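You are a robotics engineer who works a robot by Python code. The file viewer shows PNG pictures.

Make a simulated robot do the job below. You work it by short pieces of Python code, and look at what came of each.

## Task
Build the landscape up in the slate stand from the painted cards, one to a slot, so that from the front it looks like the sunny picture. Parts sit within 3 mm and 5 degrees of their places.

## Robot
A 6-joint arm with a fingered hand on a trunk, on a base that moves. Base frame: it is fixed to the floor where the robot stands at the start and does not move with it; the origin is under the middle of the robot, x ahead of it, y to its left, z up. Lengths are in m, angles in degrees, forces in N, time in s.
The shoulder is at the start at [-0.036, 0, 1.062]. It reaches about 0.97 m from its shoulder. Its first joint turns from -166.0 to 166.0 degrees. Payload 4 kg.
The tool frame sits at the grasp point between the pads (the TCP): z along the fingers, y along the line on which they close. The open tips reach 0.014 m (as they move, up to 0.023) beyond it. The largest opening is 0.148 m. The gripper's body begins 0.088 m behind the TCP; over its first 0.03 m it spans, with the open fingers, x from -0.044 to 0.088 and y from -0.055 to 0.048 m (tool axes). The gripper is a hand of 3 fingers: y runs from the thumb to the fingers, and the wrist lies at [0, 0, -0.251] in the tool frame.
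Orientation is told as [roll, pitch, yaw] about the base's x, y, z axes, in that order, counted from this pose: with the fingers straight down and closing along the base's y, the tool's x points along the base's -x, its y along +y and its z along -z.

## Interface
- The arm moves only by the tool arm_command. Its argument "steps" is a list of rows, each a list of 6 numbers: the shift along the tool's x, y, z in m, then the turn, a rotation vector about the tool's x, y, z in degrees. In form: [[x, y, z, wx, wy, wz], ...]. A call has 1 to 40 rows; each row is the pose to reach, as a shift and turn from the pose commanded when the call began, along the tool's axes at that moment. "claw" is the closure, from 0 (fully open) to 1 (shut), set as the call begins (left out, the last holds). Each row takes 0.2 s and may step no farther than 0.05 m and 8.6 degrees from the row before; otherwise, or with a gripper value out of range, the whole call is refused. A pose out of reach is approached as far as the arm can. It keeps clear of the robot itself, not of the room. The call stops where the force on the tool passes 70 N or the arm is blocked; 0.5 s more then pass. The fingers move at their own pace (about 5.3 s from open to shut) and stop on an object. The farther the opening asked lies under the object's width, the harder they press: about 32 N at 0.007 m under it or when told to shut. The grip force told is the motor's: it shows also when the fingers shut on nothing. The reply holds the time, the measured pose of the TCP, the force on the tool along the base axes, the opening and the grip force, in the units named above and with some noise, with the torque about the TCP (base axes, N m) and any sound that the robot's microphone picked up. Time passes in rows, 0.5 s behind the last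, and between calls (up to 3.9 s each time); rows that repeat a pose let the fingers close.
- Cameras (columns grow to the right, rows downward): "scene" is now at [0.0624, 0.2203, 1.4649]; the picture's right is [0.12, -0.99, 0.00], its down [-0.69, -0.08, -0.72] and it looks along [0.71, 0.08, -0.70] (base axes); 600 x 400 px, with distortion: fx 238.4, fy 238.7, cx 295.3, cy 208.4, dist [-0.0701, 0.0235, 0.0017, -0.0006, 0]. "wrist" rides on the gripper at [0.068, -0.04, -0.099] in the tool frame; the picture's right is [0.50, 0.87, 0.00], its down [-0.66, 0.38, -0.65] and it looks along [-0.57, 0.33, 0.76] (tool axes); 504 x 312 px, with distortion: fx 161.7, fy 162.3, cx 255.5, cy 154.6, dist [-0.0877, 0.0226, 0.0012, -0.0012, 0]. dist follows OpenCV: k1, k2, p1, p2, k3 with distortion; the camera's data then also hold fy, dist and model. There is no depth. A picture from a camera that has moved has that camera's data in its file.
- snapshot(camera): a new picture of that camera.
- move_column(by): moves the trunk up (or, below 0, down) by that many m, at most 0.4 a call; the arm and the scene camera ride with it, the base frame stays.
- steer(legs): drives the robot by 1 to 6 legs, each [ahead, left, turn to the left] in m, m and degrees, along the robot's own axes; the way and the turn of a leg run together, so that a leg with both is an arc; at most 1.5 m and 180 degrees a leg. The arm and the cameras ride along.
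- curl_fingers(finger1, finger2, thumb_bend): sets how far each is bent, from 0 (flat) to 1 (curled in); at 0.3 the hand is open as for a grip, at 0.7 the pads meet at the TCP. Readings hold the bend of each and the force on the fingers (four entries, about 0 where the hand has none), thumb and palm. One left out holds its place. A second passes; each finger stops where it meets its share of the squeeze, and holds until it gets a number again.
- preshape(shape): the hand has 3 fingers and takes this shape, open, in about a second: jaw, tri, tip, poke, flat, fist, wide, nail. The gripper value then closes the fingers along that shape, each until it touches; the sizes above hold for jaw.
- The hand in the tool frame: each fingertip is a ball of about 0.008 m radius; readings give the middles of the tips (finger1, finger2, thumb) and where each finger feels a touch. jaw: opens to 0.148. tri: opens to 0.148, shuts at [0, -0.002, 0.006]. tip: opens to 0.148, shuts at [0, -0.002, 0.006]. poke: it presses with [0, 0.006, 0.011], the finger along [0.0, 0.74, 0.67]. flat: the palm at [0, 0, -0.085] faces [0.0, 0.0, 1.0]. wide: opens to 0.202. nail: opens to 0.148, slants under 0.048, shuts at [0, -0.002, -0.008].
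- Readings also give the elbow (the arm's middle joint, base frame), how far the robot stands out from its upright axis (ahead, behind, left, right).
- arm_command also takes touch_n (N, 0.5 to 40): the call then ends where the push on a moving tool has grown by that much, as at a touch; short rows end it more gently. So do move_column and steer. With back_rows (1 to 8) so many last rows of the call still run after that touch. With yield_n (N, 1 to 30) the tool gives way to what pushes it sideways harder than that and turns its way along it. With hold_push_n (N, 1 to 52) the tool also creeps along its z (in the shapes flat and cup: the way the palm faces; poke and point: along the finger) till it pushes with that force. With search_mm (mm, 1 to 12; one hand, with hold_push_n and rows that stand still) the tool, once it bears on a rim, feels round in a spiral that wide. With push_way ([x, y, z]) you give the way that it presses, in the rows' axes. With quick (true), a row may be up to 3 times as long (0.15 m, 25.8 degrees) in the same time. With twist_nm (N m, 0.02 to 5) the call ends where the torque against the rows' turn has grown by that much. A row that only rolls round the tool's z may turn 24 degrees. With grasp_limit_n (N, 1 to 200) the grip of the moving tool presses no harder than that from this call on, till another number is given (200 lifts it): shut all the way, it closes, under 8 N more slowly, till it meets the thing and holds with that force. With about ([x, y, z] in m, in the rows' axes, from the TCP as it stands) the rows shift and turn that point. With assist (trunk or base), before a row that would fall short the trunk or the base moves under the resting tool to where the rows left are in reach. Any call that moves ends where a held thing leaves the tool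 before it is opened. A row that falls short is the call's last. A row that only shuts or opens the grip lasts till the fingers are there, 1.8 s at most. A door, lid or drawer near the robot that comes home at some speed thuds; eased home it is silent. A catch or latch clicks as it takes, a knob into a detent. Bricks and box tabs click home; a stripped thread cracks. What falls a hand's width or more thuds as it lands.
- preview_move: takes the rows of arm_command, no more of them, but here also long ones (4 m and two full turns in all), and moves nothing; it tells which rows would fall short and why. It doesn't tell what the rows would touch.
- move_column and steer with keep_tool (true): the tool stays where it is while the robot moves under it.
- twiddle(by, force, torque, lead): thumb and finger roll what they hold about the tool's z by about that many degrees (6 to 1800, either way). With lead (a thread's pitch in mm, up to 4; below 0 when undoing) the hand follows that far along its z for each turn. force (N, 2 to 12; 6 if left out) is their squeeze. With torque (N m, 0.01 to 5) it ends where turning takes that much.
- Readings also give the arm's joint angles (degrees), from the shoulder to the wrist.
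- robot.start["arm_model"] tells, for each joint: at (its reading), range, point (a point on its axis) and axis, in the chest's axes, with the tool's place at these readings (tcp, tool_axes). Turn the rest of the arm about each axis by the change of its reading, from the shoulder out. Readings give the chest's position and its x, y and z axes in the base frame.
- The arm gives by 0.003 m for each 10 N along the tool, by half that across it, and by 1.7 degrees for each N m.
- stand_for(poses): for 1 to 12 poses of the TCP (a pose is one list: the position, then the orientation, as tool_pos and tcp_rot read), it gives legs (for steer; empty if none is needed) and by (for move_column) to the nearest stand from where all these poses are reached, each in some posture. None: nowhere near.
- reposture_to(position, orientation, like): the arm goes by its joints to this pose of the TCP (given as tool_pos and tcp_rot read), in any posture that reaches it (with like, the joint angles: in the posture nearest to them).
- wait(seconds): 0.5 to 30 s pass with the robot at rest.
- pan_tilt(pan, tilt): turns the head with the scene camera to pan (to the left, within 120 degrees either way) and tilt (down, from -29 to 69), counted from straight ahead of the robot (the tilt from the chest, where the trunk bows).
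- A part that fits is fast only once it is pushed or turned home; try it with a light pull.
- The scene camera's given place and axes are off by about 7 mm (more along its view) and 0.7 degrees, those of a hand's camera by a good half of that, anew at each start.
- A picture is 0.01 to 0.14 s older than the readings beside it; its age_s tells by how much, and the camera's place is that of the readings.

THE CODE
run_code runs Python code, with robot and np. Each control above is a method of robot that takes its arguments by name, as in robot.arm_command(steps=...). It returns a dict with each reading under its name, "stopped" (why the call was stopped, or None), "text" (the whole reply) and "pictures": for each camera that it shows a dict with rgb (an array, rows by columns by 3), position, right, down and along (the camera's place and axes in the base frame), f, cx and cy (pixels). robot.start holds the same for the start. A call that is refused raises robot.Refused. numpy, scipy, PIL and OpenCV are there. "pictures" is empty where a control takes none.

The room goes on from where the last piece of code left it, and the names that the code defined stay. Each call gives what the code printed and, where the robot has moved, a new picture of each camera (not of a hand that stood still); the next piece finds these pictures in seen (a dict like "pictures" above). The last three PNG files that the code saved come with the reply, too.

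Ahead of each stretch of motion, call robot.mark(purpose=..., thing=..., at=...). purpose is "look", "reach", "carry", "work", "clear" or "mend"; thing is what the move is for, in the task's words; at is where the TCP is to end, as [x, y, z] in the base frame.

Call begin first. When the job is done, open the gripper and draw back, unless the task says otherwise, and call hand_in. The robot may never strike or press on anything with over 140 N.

Request:
begin()

```text
The code runs in /workdir/runs/start0.
time: 0.0
tool_pos: [0.3892, -0.0698, 1.1075]
tcp_rot: [0.0, 0.1, 0.0]
force: [0.8, -0.4, 0.1]
moment: [-0.03, -0.01, 0.03]
grip_width: 0.1478
grasp_force: 0.0
shape: jaw
bend: [0.3, 0.3, 0.3]
finger forces: [0.0, 0.0, 0.0, 0.0, 0.1, 0.0]
fingertips: [[0.0705, 0.0413, 0.0053], [-0.071, 0.0407, 0.0057], [0.0003, -0.0818, 0.0053]]
joint angles: [10.8, -1.8, 0.0, 99.6, 1.9, 72.4, -101.2]
elbow: [0.0531, -0.0057, 1.4289]
trunk travel left (down, up): [-0.214, 0.103]
robot x, y, heading: [-0.0012, 0.0004, -0.2]
stands out: [0.472, 0.305, 0.331, 0.26]
chest position: [-0.0654, -0.0001, 1.0668]
chest axes: [[0.9849, 0.0, -0.1733], [0.0, 1.0, 0.0], [0.1733, 0.0, 0.9849]]
head pan, tilt: [6.7, 44.3]
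at 0 s; pictures: scene, wrist
```

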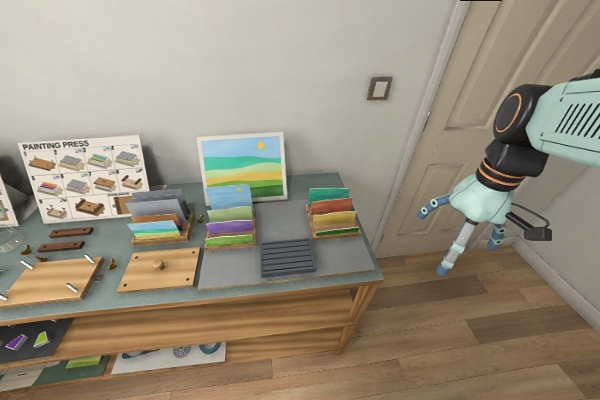

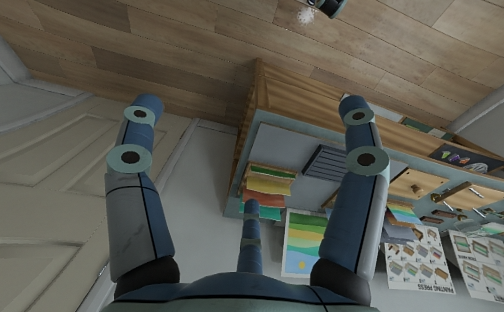

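```python
from PIL import Image
import cv2
s=robot.start
print({k:v for k,v in s.items() if k not in('pictures','text')})
for c,p in s['pictures'].items():
    print(c,{k:v for k,v in p.items() if k!='rgb'})
def crop(p,box,sc,name):
    im=Image.fromarray(np.asarray(p['rgb']).astype(np.uint8)).crop(box)
    im=im.resize((im.width*sc,im.height*sc),Image.LANCZOS); im.save(name)
crop(s['pictures']['scene'],(110,120,390,300),5,'a.png')
```

```text
{'stopped': None, 'time': 0.0, 'tool_pos': [0.3892, -0.0698, 1.1075], 'tcp_rot': [0.0, 0.1, 0.0], 'force': [0.8, -0.4, 0.1], 'moment': [-0.03, -0.01, 0.03], 'grip_width': 0.1478, 'grasp_force': 0.0, 'shape': 'jaw', 'bend': [0.3, 0.3, 0.3], 'finger forces': [0.0, 0.0, 0.0, 0.0, 0.1, 0.0], 'fingertips': [[0.0705, 0.0413, 0.0053], [-0.071, 0.0407, 0.0057], [0.0003, -0.0818, 0.0053]], 'joint angles': [10.8, -1.8, 0.0, 99.6, 1.9, 72.4, -101.2], 'elbow': [0.0531, -0.0057, 1.4289], 'trunk travel left (down, up)': [-0.214, 0.103], 'robot x, y, heading': [-0.0012, 0.0004, -0.2], 'stands out': [0.472, 0.305, 0.331, 0.26], 'chest position': [-0.0654, -0.0001, 1.0668], 'chest axes': [[0.9849, 0.0, -0.1733], [0.0, 1.0, 0.0], [0.1733, 0.0, 0.9849]], 'head pan, tilt': [6.7, 44.3], 'arm_model': {'at': [10.79, -1.78, 0.0, 99.6, 1.95, 72.37, -101.22], 'range': [[-164.0, 164.0], [-84.0, 118.0], [0.0, 0.0], [2.0, 147.0], [-164.0, 164.0], [-115.0, 115.0], [-172.0, 172.0]], 'point': [[0.03, 0.0, -0.1675], [0.03, 0.0, 0.0], [0.0266, 0.0007, 0.1123], [0.0559, -0.0049, 0.3754], [0.1686, -0.0264, 0.398], [0.3973, -0.07, 0.366], [0.4095, -0.07, 0.2971]], 'axis': [[0.0, 0.0, -1.0], [0.1871, 0.9823, 0.0], [0.0, 0.0, 0.0], [0.1871, 0.9823, 0.0], [0.9732, -0.1854, -0.1361], [0.1916, 0.9809, 0.0336], [0.1735, -0.0001, -0.9848]], 'slides': [False, False, False, False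, False, False, False], 'tcp': [0.4408, -0.07, 0.1191], 'tool_axes': [[-0.9848, -0.0001, -0.1735], [-0.0001, 1.0, -0.0001], [0.1735, -0.0001, -0.9848]]}}
scene {'position': array([0.0624, 0.2203, 1.4649]), 'right': array([ 0.1175, -0.9931,  0.    ]), 'down': array([-0.6939, -0.0821, -0.7154]), 'along': array([ 0.7104,  0.0841, -0.6988]), 'f': 238.4, 'cx': 295.3, 'cy': 208.4, 'fy': 238.7, 'dist': array([-0.0701,  0.0235,  0.0017, -0.0006,  0.    ]), 'model': 'radial', 'age_s': 0.036}
wrist {'position': array([ 0.321 , -0.1095,  1.2074]), 'right': array([-5.008e-01,  8.656e-01, -6.000e-04]), 'down': array([0.6537, 0.3787, 0.6553]), 'along': array([ 0.5674,  0.3278, -0.7554]), 'f': 161.7, 'cx': 255.5, 'cy': 154.6, 'fy': 162.3, 'dist': array([-0.0877,  0.0226,  0.0012, -0.0012,  0.    ]), 'model': 'radial', 'age_s': 0.041}
at 0 s; pictures: a.png
```

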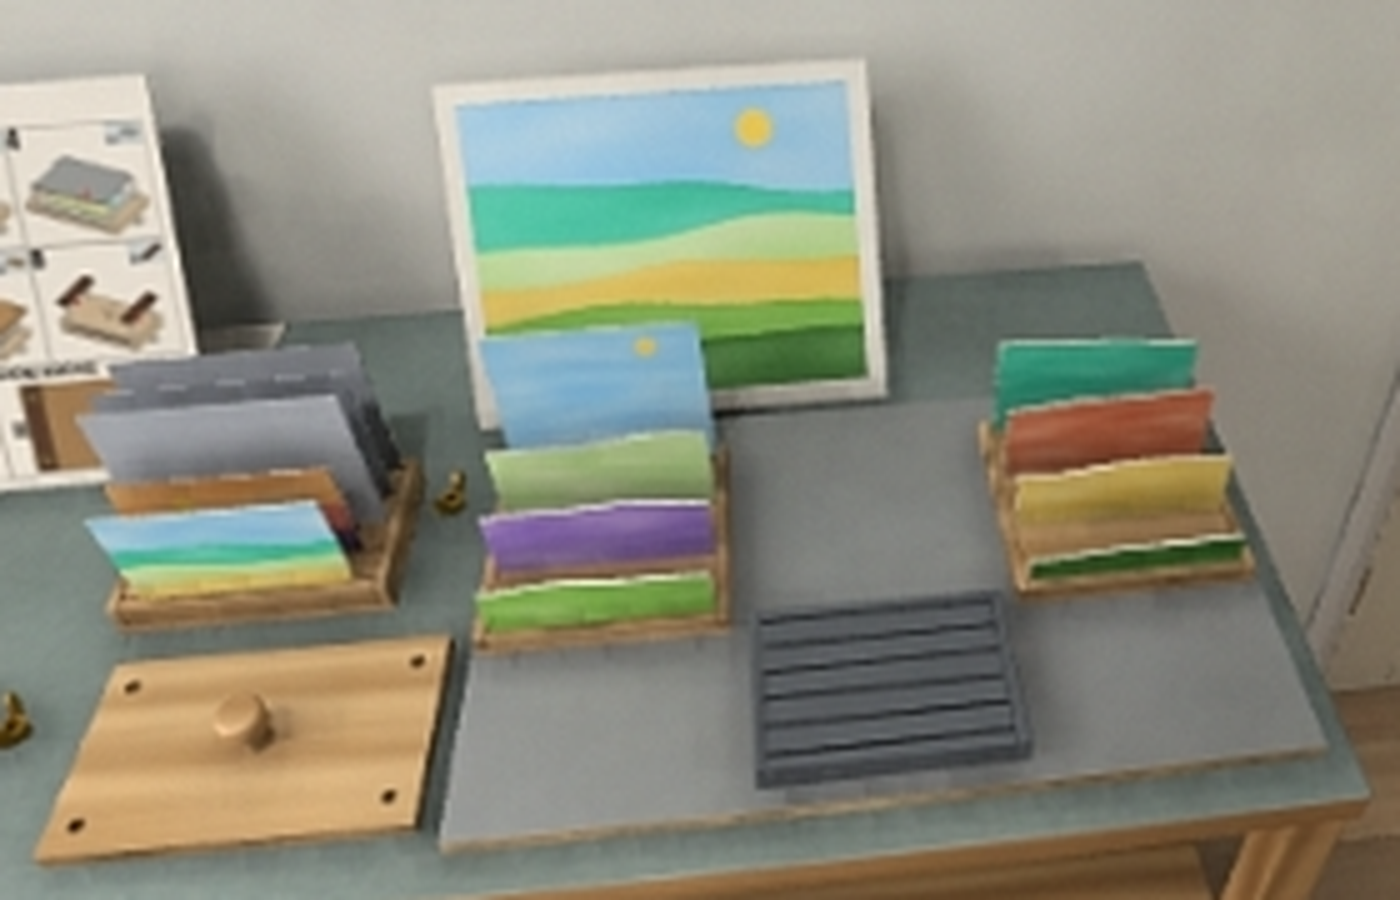

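```python
from scipy.spatial.transform import Rotation as Rot
from scipy.optimize import least_squares
import pickle, time
def snap(cam,n=8):
    ps=[]
    for i in range(n):
        r=robot.snapshot(camera=cam); ps.append(r['pictures'][cam])
    p=dict(ps[-1]); p['rgb']=np.mean([np.asarray(q['rgb'],float) for q in ps],0)
    for k in('position','right','down','along'): p[k]=np.mean([q[k] for q in ps],0)
    p['r']={k:v for k,v in r.items() if k!='pictures'}
    p['all']=ps
    return p
def KD(p): return np.array([[p['f'],0,p['cx']],[0,p['fy'],p['cy']],[0,0,1.]]),np.array(p['dist'],float)
def Rc(p):
    R=np.array([p['right'],p['down'],p['along']]).T
    u,_,vt=np.linalg.svd(R); return u@vt
def ray(p,uv):
    K,D=KD(p); n=cv2.undistortPointsIter(np.array(uv,float).reshape(-1,1,2),K,D,None,None,(3,50,1e-9)).reshape(-1,2)
    d=np.c_[n,np.ones(len(n))]@Rc(p).T
    return d/np.linalg.norm(d,axis=1)[:,None]
def proj(p,X):
    K,D=KD(p); Xc=(np.array(X,float).reshape(-1,3)-p['position'])@Rc(p)
    return cv2.projectPoints(Xc,np.zeros(3),np.zeros(3),K,D)[0].reshape(-1,2)
def onz(p,uv,z):
    d=ray(p,uv); t=(z-p['position'][2])/d[:,2]; return p['position']+d*t[:,None]
def tri(obs):
    A=np.zeros((3,3));b=np.zeros(3)
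    for p,uv in obs:
        d=ray(p,uv)[0];M=np.eye(3)-np.outer(d,d);A+=M;b+=M@p['position']
    X=np.linalg.solve(A,b)
    return X,[np.round(proj(p,X)[0]-uv,1) for p,uv in obs]
from PIL import ImageDraw
def crop(p,box,sc,name,grid=10,pts=None,lines=None,gain=1):
    im=Image.fromarray(np.clip(np.asarray(p['rgb'])*gain,0,255).astype(np.uint8)).crop(box)
    im=im.resize((im.width*sc,im.height*sc),Image.BICUBIC)
    d=ImageDraw.Draw(im)
    f=lambda u,v:((u-box[0]+.5)*sc,(v-box[1]+.5)*sc)
    if grid:
        for u in range(-(-box[0]//grid)*grid,box[2],grid):
            x,_=f(u,0); d.line([x,0,x,8],fill=(255,0,0)); d.text((x+2,8),str(u),fill=(255,0,0))
            for v in range(-(-box[1]//grid)*grid,box[3],grid):
                x,y=f(u,v); d.rectangle([x-.5,y-.5,x+.5,y+.5],fill=(255,0,0))
        for v in range(-(-box[1]//grid)*grid,box[3],grid):
            _,y=f(0,v); d.line([0,y,8,y],fill=(255,0,0)); d.text((10,y-5),str(v),fill=(255,0,0))
    if pts is not None:
        for u,v in pts:
            x,y=f(u,v); d.ellipse([x-3,y-3,x+3,y+3],outline=(255,0,255))
    if lines is not None:
        for L in lines: d.line([f(*q) for q in L],fill=(255,0,255))
    im.save(name)
t=time.time()
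S0=snap('scene',12); W0=snap('wrist',12)
print(time.time()-t,S0['r']['text'])
print([q['position'] for q in S0['all']][:3],[q['along'] for q in W0['all']][:3])
crop(S0,(190,175,390,295),8,'a.png'); crop(W0,(215,105,435,285),6,'b.png',gain=1.3)
```

```text
9.34118366241455 taken
[array([0.0624, 0.2203, 1.4649]), array([0.0624, 0.2203, 1.4649]), array([0.0624, 0.2203, 1.4649])] [array([ 0.5674,  0.3278, -0.7554]), array([ 0.5674,  0.3278, -0.7554]), array([ 0.5674,  0.3278, -0.7554])]
at 0 s; pictures: a.png, b.png
```

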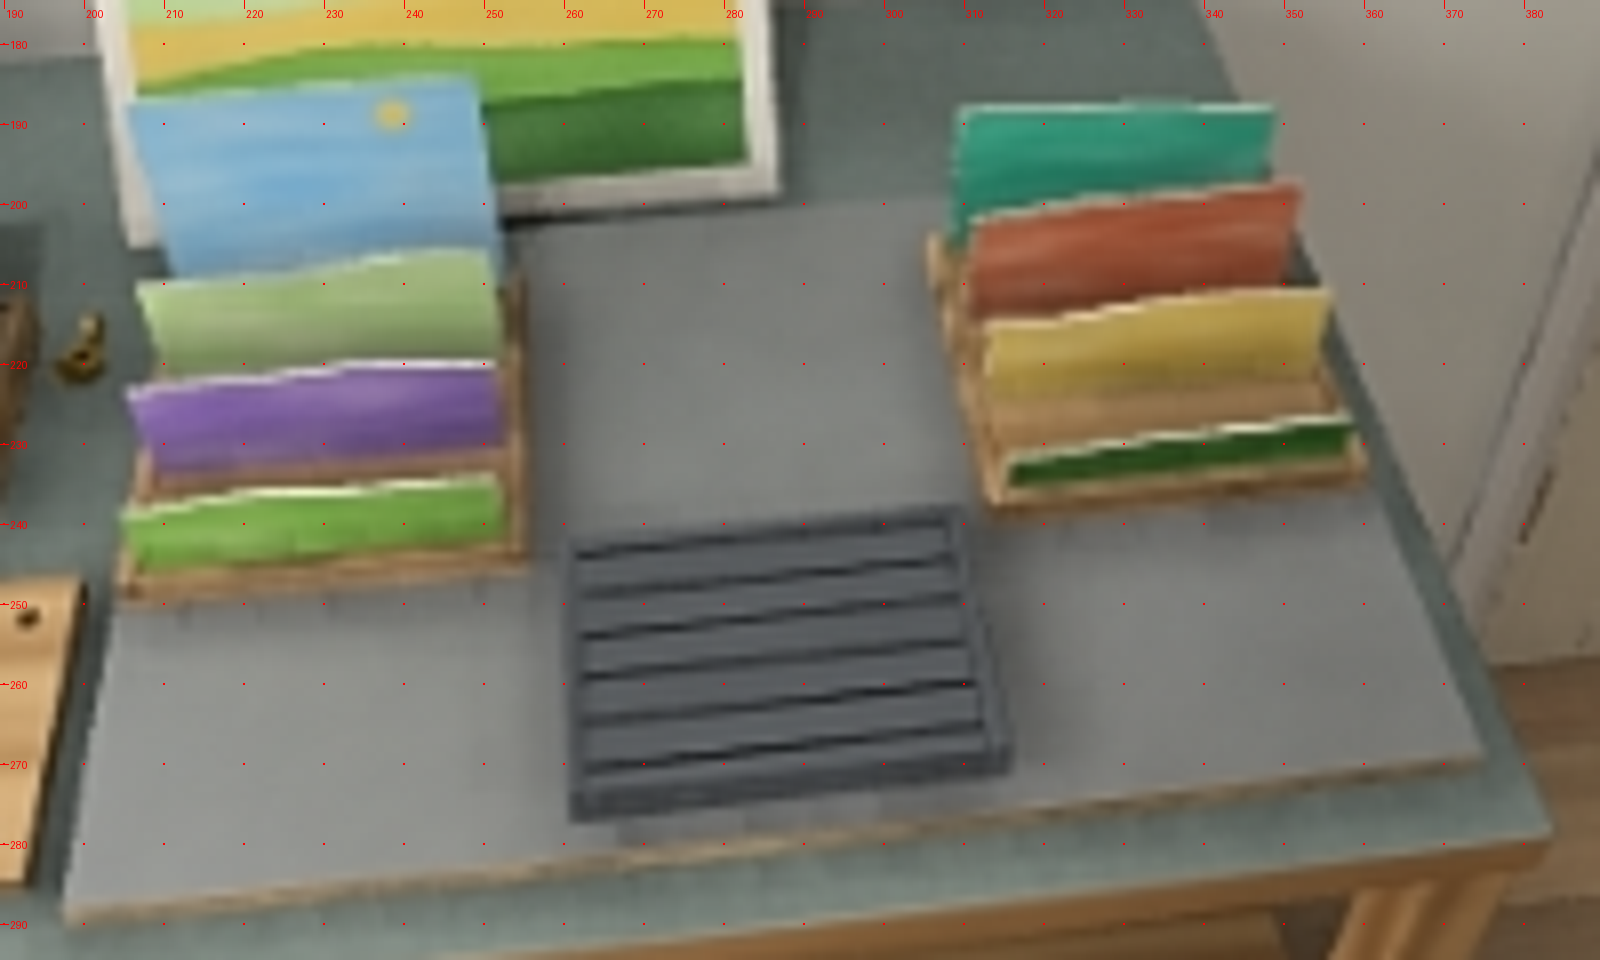

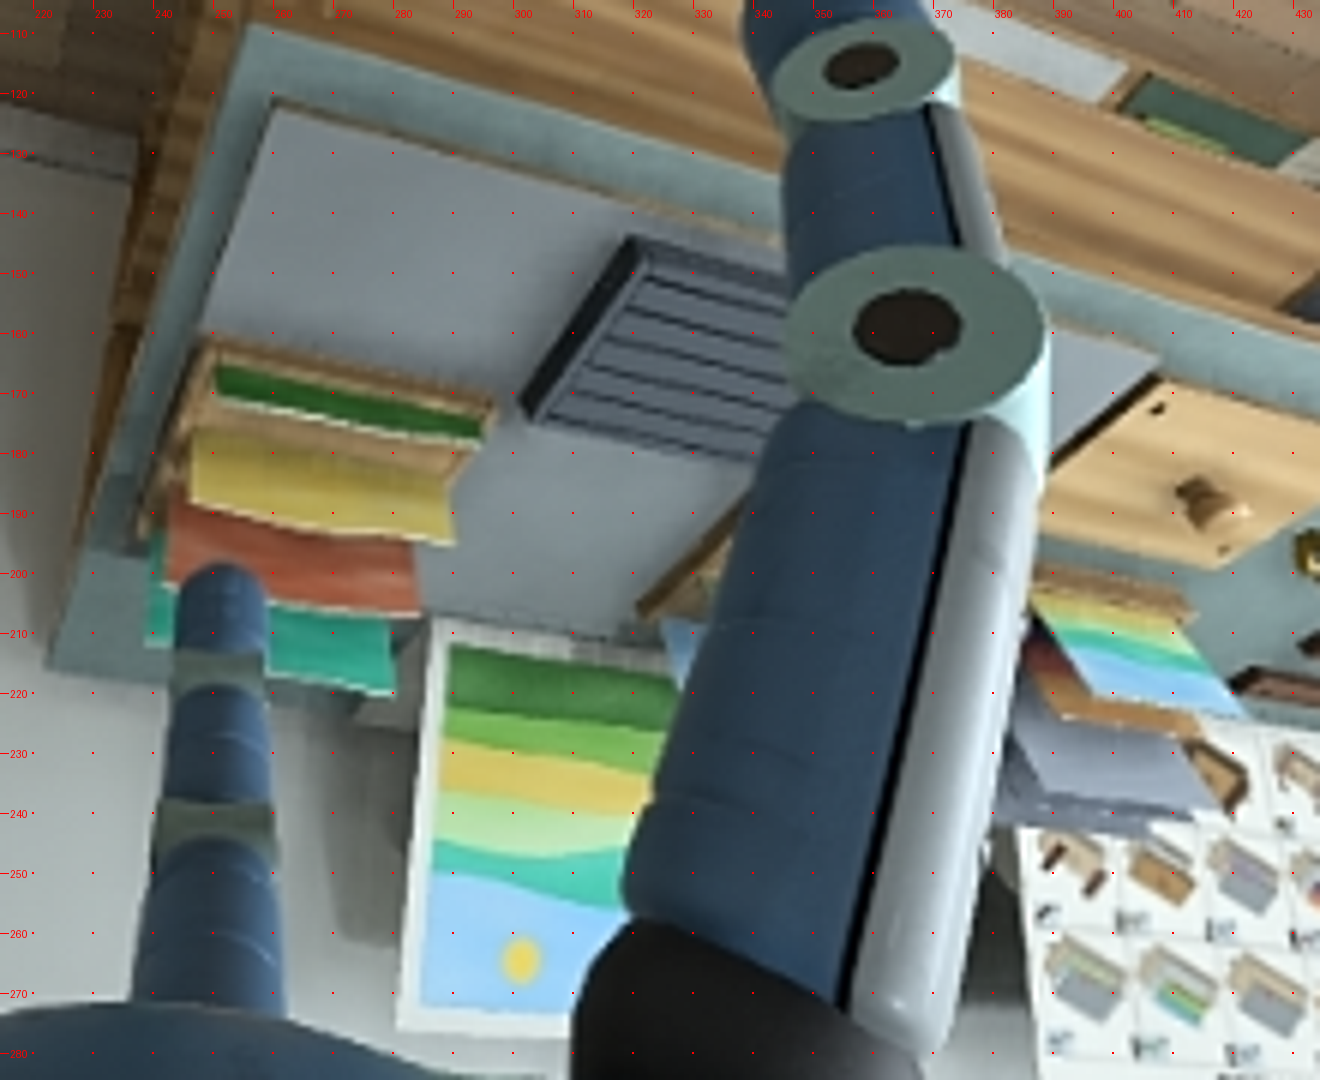

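```python
np.set_printoptions(precision=4,suppress=True,linewidth=150)
pairs={'table FR':((383.5,278),(255.8,108.3)),'table BR':((338,172.3),(222.5,215.5)),'board FR':((375,268.5),(260.3,122.3)),'board FL':((197.3,288),(407.5,164)),
'stand FR top':((316,267.3),(322.3,146.5)),'stand BR top':((309.8,237.5),(303.5,175)),'stand FR bot':((315.7,271),(319.3,143.5)),
'dg TR':((358,226.7),(250.2,170.2)),'dg TL':((315.3,231.2),(294.8,178)),'y TR':((355.8,210.7),(246.2,187.7)),'y TL':((312.6,214.7),(290.2,195.2)),
'red TL':((310.8,202),(284.5,207)),'teal TL':((309.3,188),(279.8,220)),'teal TR':((348.8,187.7),(238.7,212.3)),'sun':((260.4,145.2),(301.3,264.5)),'pic TR':((282.5,131.3),(280.6,276)),'pic BR':((287,198.7),(286.7,207.7))}
for k,(a,b) in pairs.items(): print(k,*tri([(S0,a),(W0,b)]))
```

```text
table FR [ 0.4834 -0.0133  0.7822] [array([-0.8, -2.5]), array([ 0.5, -2.9])]
table BR [1.0263 0.122  0.803 ] [array([ 1.2, -2.9]), array([ 1.8, -2.7])]
board FR [0.5058 0.015  0.7995] [array([-0.6, -2.7]), array([ 0.7, -3. ])]
board FL [0.3672 0.55   0.8158] [array([-0.1, -3.5]), array([ 1.1, -2.7])]
stand FR top [0.4672 0.2052 0.8324] [array([-0.3, -2.4]), array([ 0.7, -2.4])]
stand BR top [0.5814 0.2318 0.8383] [array([ 0.1, -3.4]), array([ 1.1, -3.2])]
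stand FR bot [0.4698 0.2053 0.8111] [array([-0.4, -3.1]), array([ 0.9, -3.1])]
dg TR [0.6481 0.065  0.8403] [array([ 0.3, -3.2]), array([ 1.4, -3.3])]
dg TL [0.6078 0.2147 0.8405] [array([ 0.2, -2.9]), array([ 1. , -2.8])]
y TR [0.6901 0.0754 0.8777] [array([ 0.7, -3.3]), array([ 1.7, -3.4])]
y TL [0.6562 0.2278 0.8739] [array([ 0.5, -3.4]), array([ 1.3, -3.3])]
red TL [0.7038 0.2374 0.8906] [array([ 0.7, -3.5]), array([ 1.5, -3.4])]
teal TL [0.7494 0.2467 0.9172] [array([ 0.9, -3.4]), array([ 1.5, -3.3])]
teal TR [0.7804 0.0986 0.9107] [array([ 1.4, -3.9]), array([ 2.3, -4. ])]
sun [0.8873 0.4506 1.0046] [array([ 1.3, -3.7]), array([ 1.5, -3.5])]
pic TR [0.9287 0.3673 1.0463] [array([ 1.4, -3.5]), array([ 1.7, -3.6])]
pic BR [0.8039 0.3399 0.8091] [array([ 0.7, -3.6]), array([ 1.4, -3.1])]
at 0 s; pictures: none, as the robot has not moved
```

```python
th=np.radians(14.3); U=np.array([np.cos(th),np.sin(th),0]); V=np.array([-np.sin(th),np.cos(th),0])
def uv(X): X=np.atleast_2d(X); return np.c_[X@U,X@V,X[:,2]]
print('stand',uv(onz(S0,[(260.5,242),(309.8,237.5),(316,267.3),(260.7,273.5)],0.83)))
print('Lrack',uv(onz(S0,[(204,247.5),(255,242.8),(255,208.5)],0.825)))
print('Rrack',uv(onz(S0,[(313.5,236.8),(360.5,232.3),(305.5,203.8)],0.825)))
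print('table',uv(onz(S0,[(383.5,278),(250,293)],0.80)))
for z in(.92,.94,.96): print('sky',uv(onz(S0,[(205.3,187),(249,183.8)],z)))
def P(u,v,z): return list(u*U+v*V+[0,0,z])
poses=[P(*a)+[0,0,-75.7] for a in [(.785,.36,.93),(.785,.36,.98),(.785,-.025,.90),(.785,-.025,.96),(.51,.165,.84),(.61,.165,.93),(.64,-.02,.83),(.64,.36,.84)]]
print(robot.stand_for(poses=poses))
for q in poses: print(robot.stand_for(poses=[q])['text'])
crop(S0,(400,60,600,290),5,'a.png')
```

```text
stand [[0.6157 0.2488 0.83  ]
 [0.613  0.0824 0.83  ]
 [0.4963 0.0837 0.83  ]
 [0.497  0.2518 0.83  ]]
Lrack [[0.6205 0.4368 0.825 ]
 [0.6186 0.2677 0.825 ]
 [0.7842 0.2657 0.825 ]]
Rrack [[ 0.6182  0.0684  0.825 ]
 [ 0.6158 -0.0988  0.825 ]
 [ 0.7846  0.069   0.825 ]]
table [[ 0.4475 -0.1227  0.8   ]
 [ 0.4539  0.2879  0.8   ]]
sky [[0.8218 0.435  0.92  ]
 [0.8183 0.2763 0.92  ]]
sky [[0.7958 0.4263 0.94  ]
 [0.7925 0.2734 0.94  ]]
sky [[0.7699 0.4176 0.96  ]
 [0.7667 0.2705 0.96  ]]
{'stopped': None, 'text': 'legs: [[0.225, 0.375, 0.0]]\nby: 0.0', 'legs': [[0.225, 0.375, 0.0]], 'by': 0.0, 'pictures': {}}
legs: [[0.225, 0.225, 0.0]]
by: 0.1
legs: [[0.225, 0.225, 0.0]]
by: 0.1
legs: [[0.225, 0.225, 0.0]]
by: 0.1
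legs: [[0.225, 0.225, 0.0]]
by: 0.1
legs: []
by: 0.0
legs: [[0.075, 0.075, 0.0]]
by: 0.0
legs: [[0.075, 0.0, 0.0]]
by: 0.1
legs: [[0.15, 0.15, 0.0]]
by: 0.0
at 0 s; pictures: scene, wrist, a.png
```

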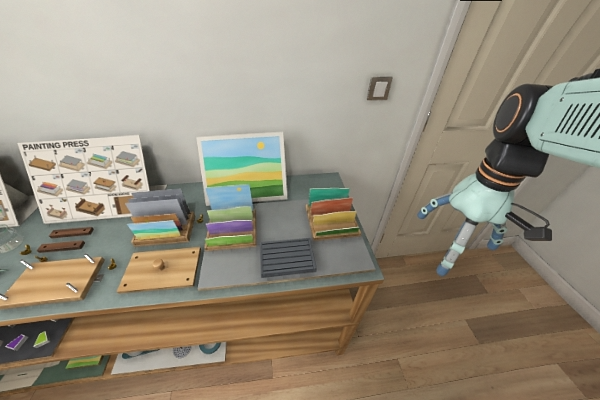

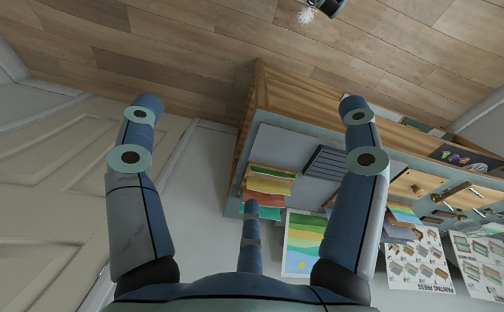

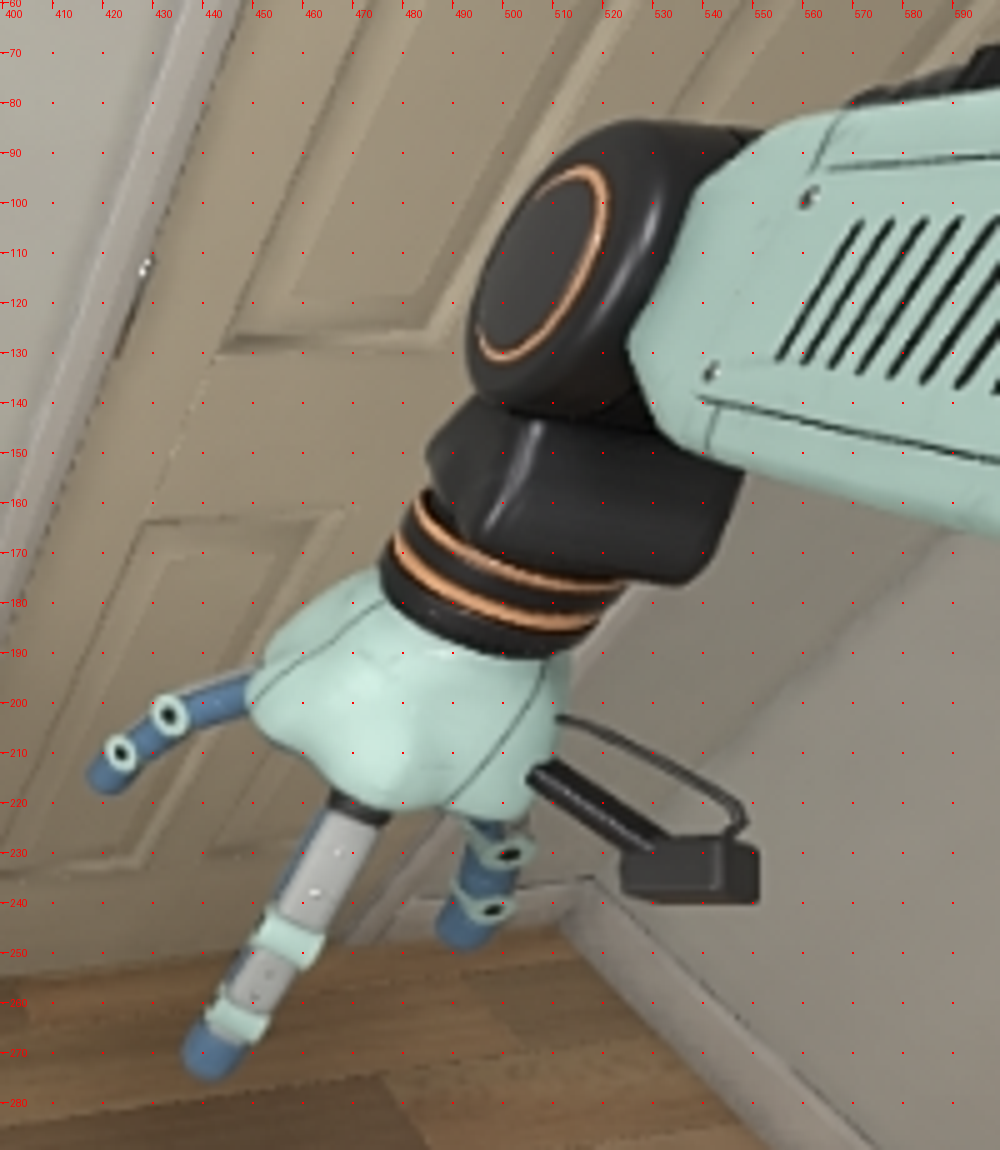

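```python
crop(W0,(240,0,420,70),7,'a.png',gain=1.6)
crop(S0,(150,260,420,400),5,'b.png',gain=1.2)
print(onz(W0,[(331,18),(312,5),(347,0)],0.0),onz(W0,[(331,18)],0.07))
print('leg foot',uv(onz(S0,[(341,354)],0.0)),uv(onz(W0,[(258,58)],0.0)))
```

```text
[[ 0.0718  0.2664  0.    ]
 [ 0.0864  0.1289  0.    ]
 [-0.0349  0.2847  0.    ]] [[0.0863 0.2446 0.07  ]]
leg foot [[ 0.436  -0.0982  0.    ]] [[ 0.4708 -0.1156  0.    ]]
at 0 s; pictures: a.png, b.png
```

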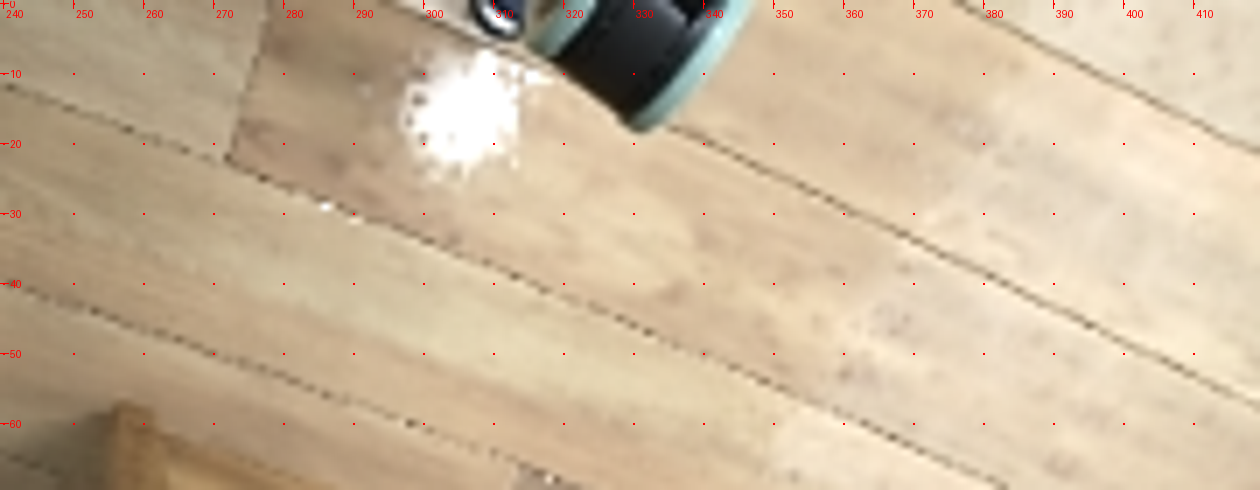

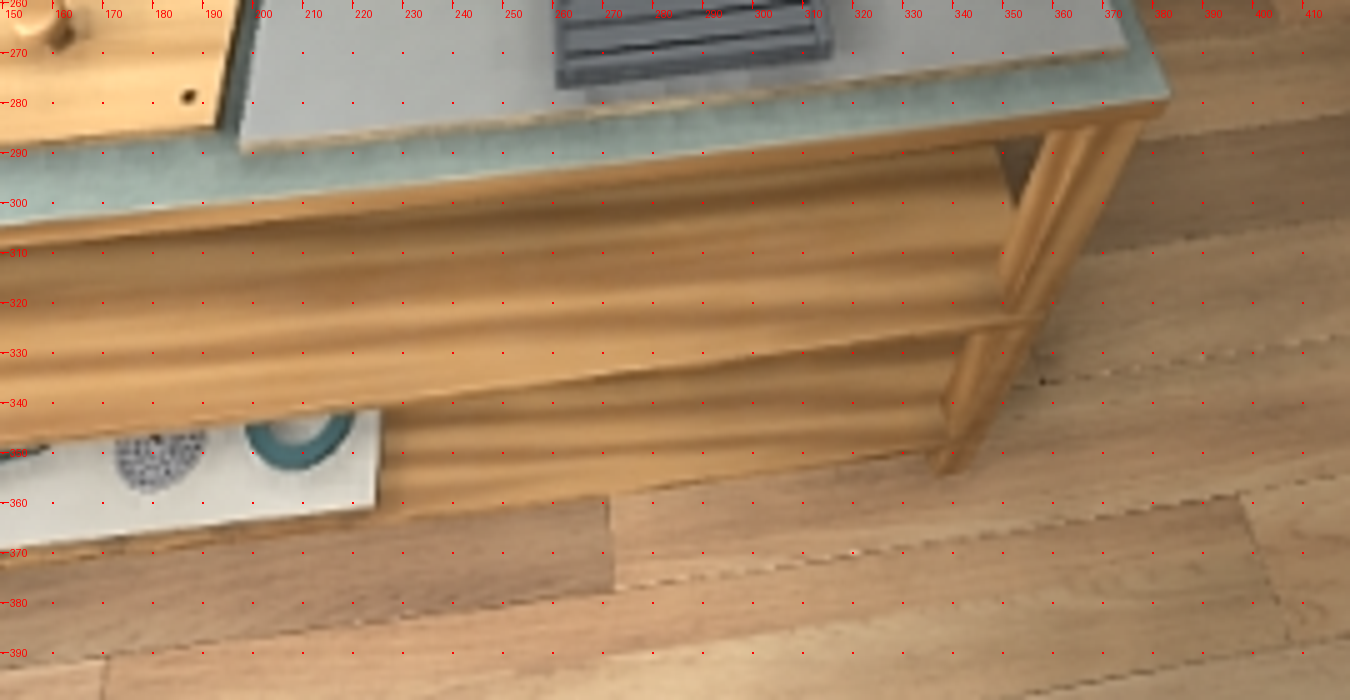

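```python
def vis(p,X):
    Xc=(np.array(X)-p['position'])@Rc(p)
    if Xc[2]<=0 or np.hypot(*Xc[:2])/Xc[2]>2.2: return False
    u,v=proj(p,X)[0]; h,w=p['rgb'].shape[:2]; return 0<u<w and 0<v<h
for z in np.arange(0,1.0,.15):
    print(round(z,2),[[min([round(x,2) for x in np.arange(-.2,.6,.01) if vis(p,[x,y,z])]+[9]) for p in(S0,W0)] for y in(-.2,0,.2)])
```

```text
0.0 [[np.float64(0.27), np.float64(0.26)], [np.float64(0.25), np.float64(0.14)], [np.float64(0.22), np.float64(0.02)]]
0.15 [[np.float64(0.25), np.float64(0.28)], [np.float64(0.23), np.float64(0.16)], [np.float64(0.21), np.float64(0.04)]]
0.3 [[np.float64(0.24), np.float64(0.29)], [np.float64(0.21), np.float64(0.17)], [np.float64(0.19), np.float64(0.05)]]
0.45 [[np.float64(0.22), np.float64(0.31)], [np.float64(0.2), np.float64(0.19)], [np.float64(0.18), np.float64(0.06)]]
0.6 [[np.float64(0.2), np.float64(0.32)], [np.float64(0.18), np.float64(0.2)], [np.float64(0.16), np.float64(0.08)]]
0.75 [[np.float64(0.19), np.float64(0.33)], [np.float64(0.17), np.float64(0.22)], [np.float64(0.15), np.float64(0.1)]]
0.9 [[np.float64(0.17), np.float64(0.35)], [np.float64(0.15), np.float64(0.23)], [np.float64(0.13), np.float64(0.14)]]
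at 0 s; pictures: none, as the robot has not moved
```

```python
robot.mark(purpose='reach',thing='painted cards and slate stand',at=P(.59,.08,1.107))
r=robot.steer(legs=[[0.180,0.174,14.3]])
print(r['text'])
S1=snap('scene',12); W1=snap('wrist',12)
crop(S1,(270,170,540,380),6,'a.png'); crop(W1,(0,0,504,312),3,'b.png',gain=1.3,grid=20)
```

```text
time: 2.5
tool_pos: [0.5497, 0.2217, 1.1078]
tcp_rot: [0.0, 0.0, 14.2]
force: [-0.1, 0.8, -0.3]
moment: [-0.02, 0.03, -0.04]
grip_width: 0.1478
grasp_force: 0.1
shape: jaw
bend: [0.3, 0.3, 0.3]
finger forces: [0.1, 0.1, 0.0, 0.0, 0.0, 0.1]
fingertips: [[0.0705, 0.0413, 0.0053], [-0.071, 0.0407, 0.0057], [0.0003, -0.0818, 0.0053]]
joint angles: [10.8, -1.8, 0.0, 99.6, 1.9, 72.4, -101.2]
elbow: [0.2082, 0.201, 1.4256]
trunk travel left (down, up): [-0.214, 0.103]
robot x, y, heading: [0.1562, 0.1923, 14.0]
stands out: [0.472, 0.305, 0.331, 0.26]
chest position: [0.0909, 0.1783, 1.0676]
chest axes: [[0.9547, 0.2416, -0.1734], [-0.2454, 0.9694, -0.0001], [0.1681, 0.0426, 0.9848]]
head pan, tilt: [6.7, 44.3]
at 3 s; pictures: scene, wrist, a.png, b.png
```

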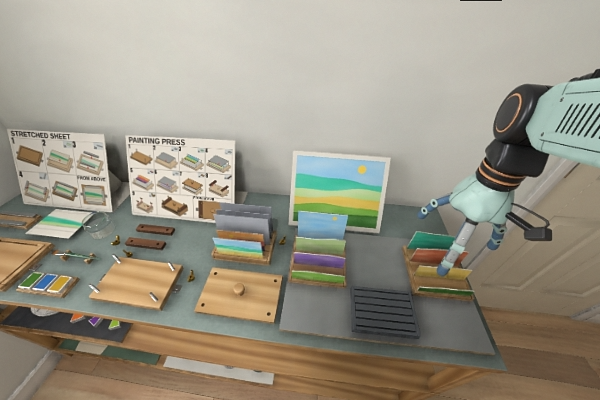

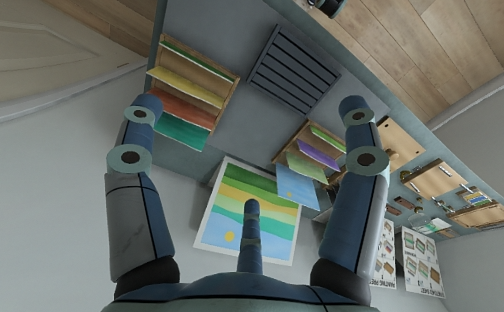

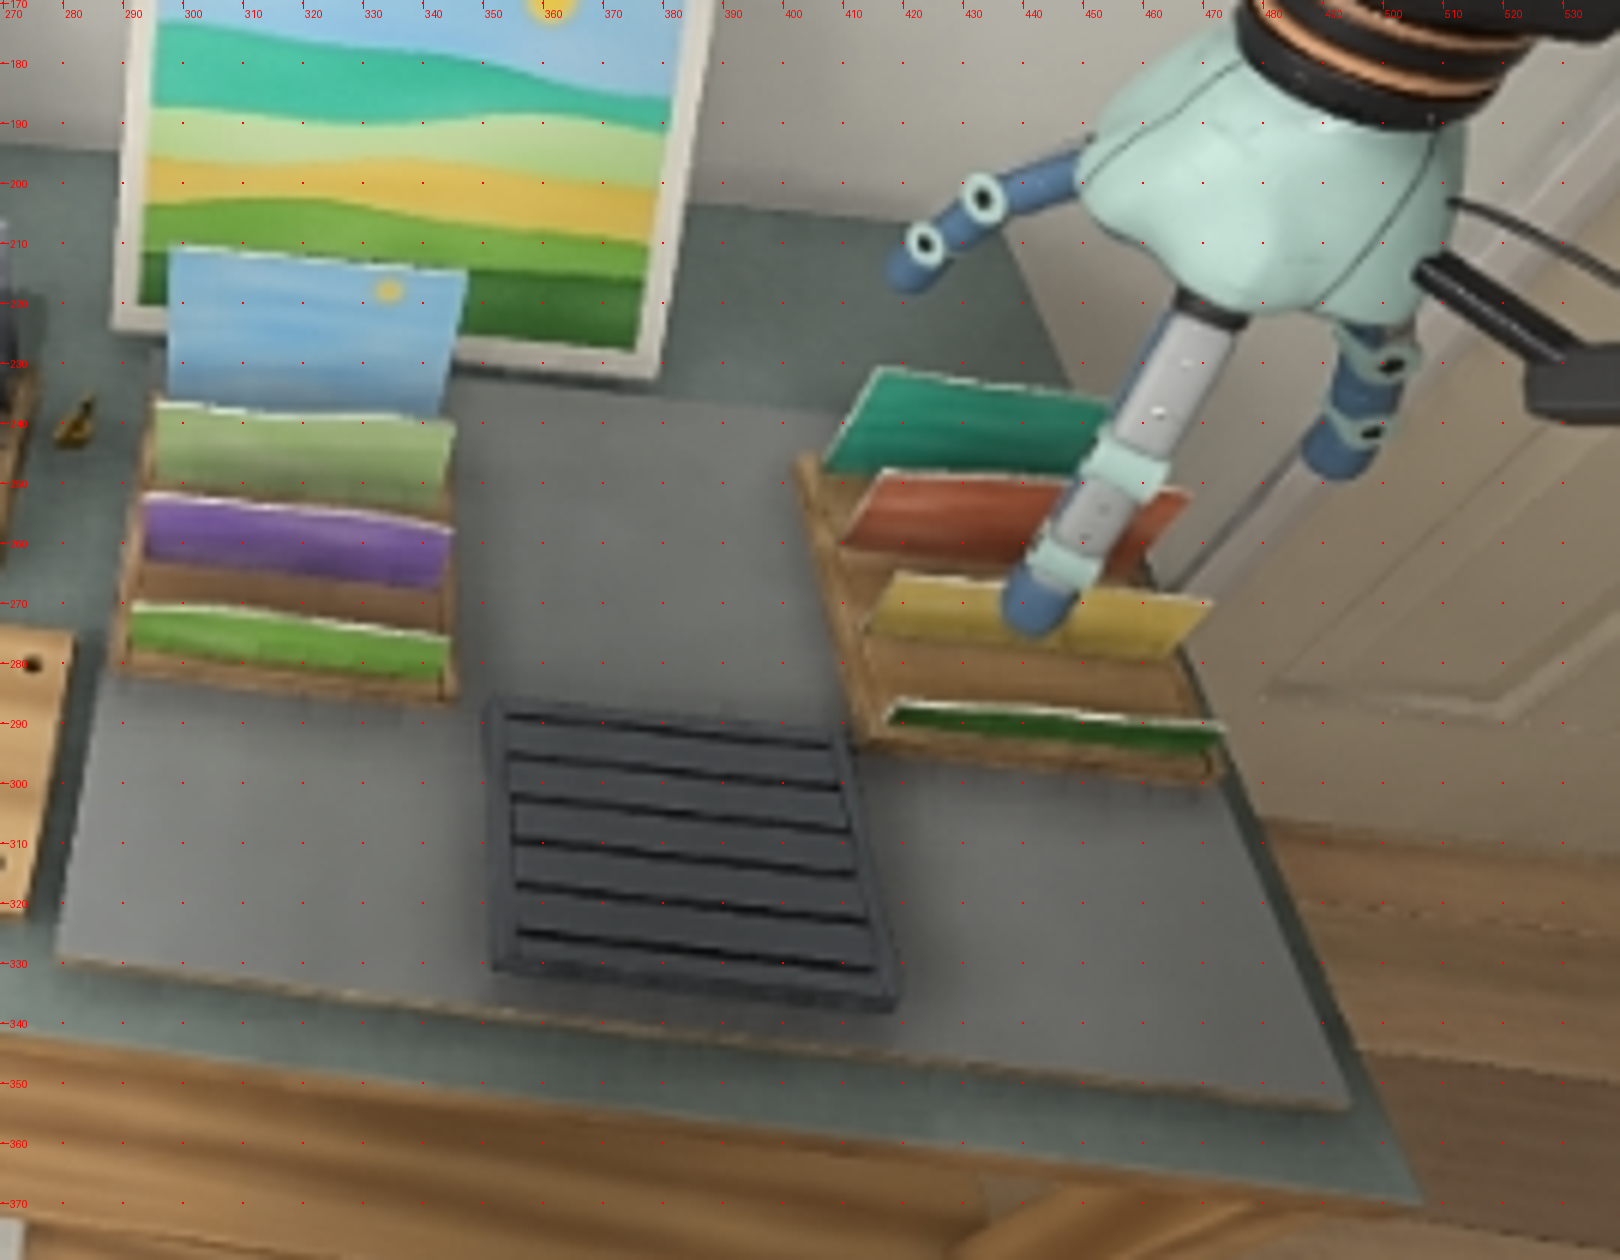

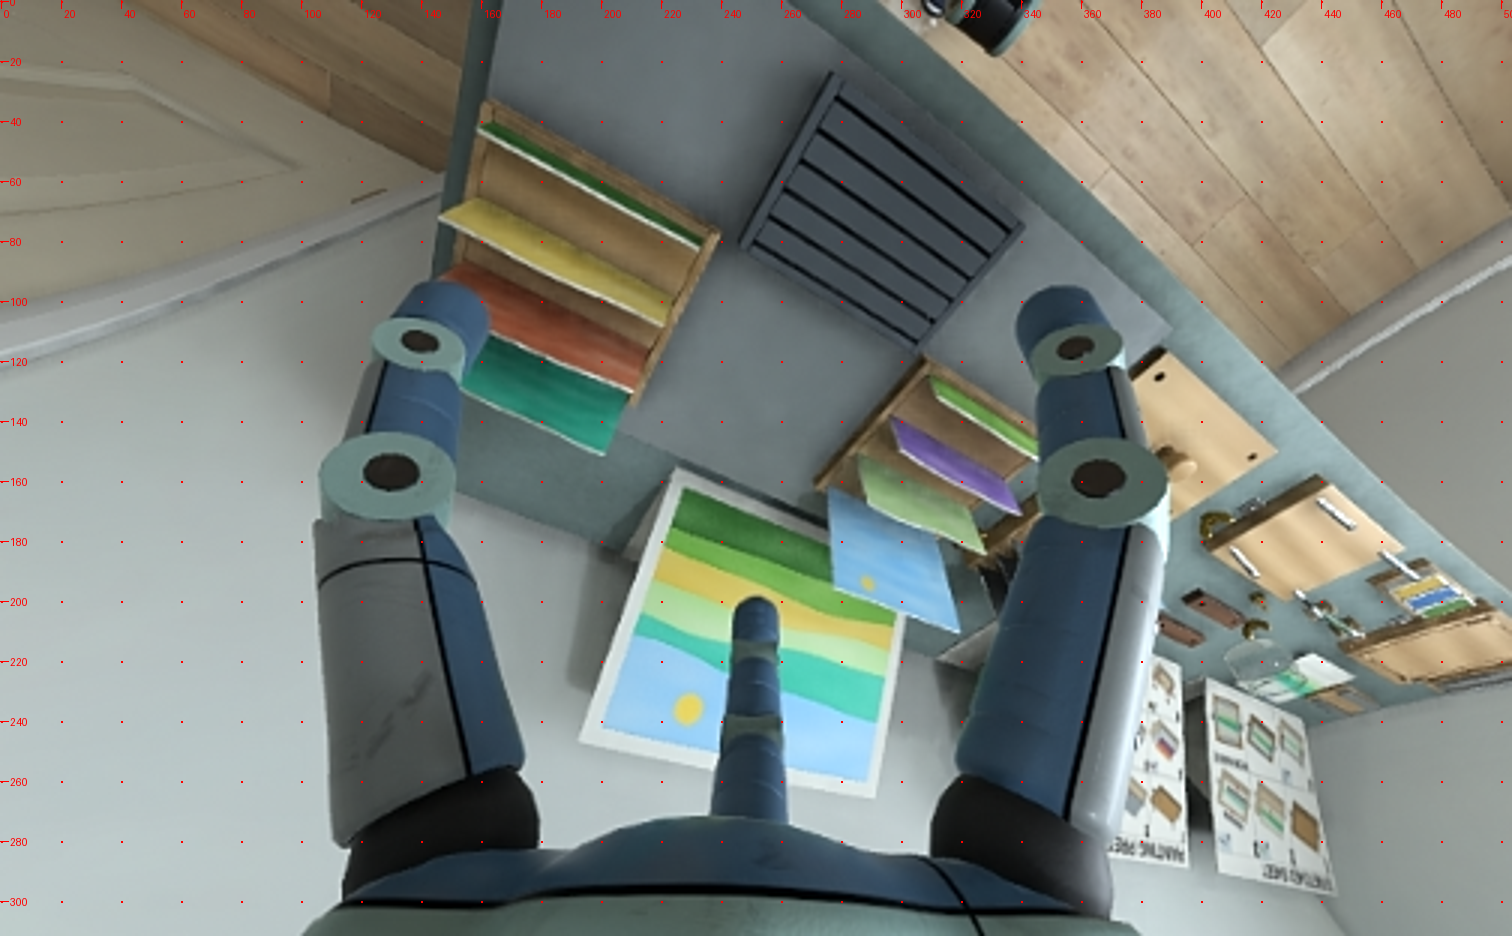

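```python
R1=r
crop(W1,(235,15,355,125),12,'a.png',gain=2.0); crop(W1,(135,25,255,160),10,'b.png',gain=1.5); crop(W1,(260,100,400,220),11,'c.png',gain=1.4)
```

```text
at 3 s; pictures: a.png, b.png, c.png
```

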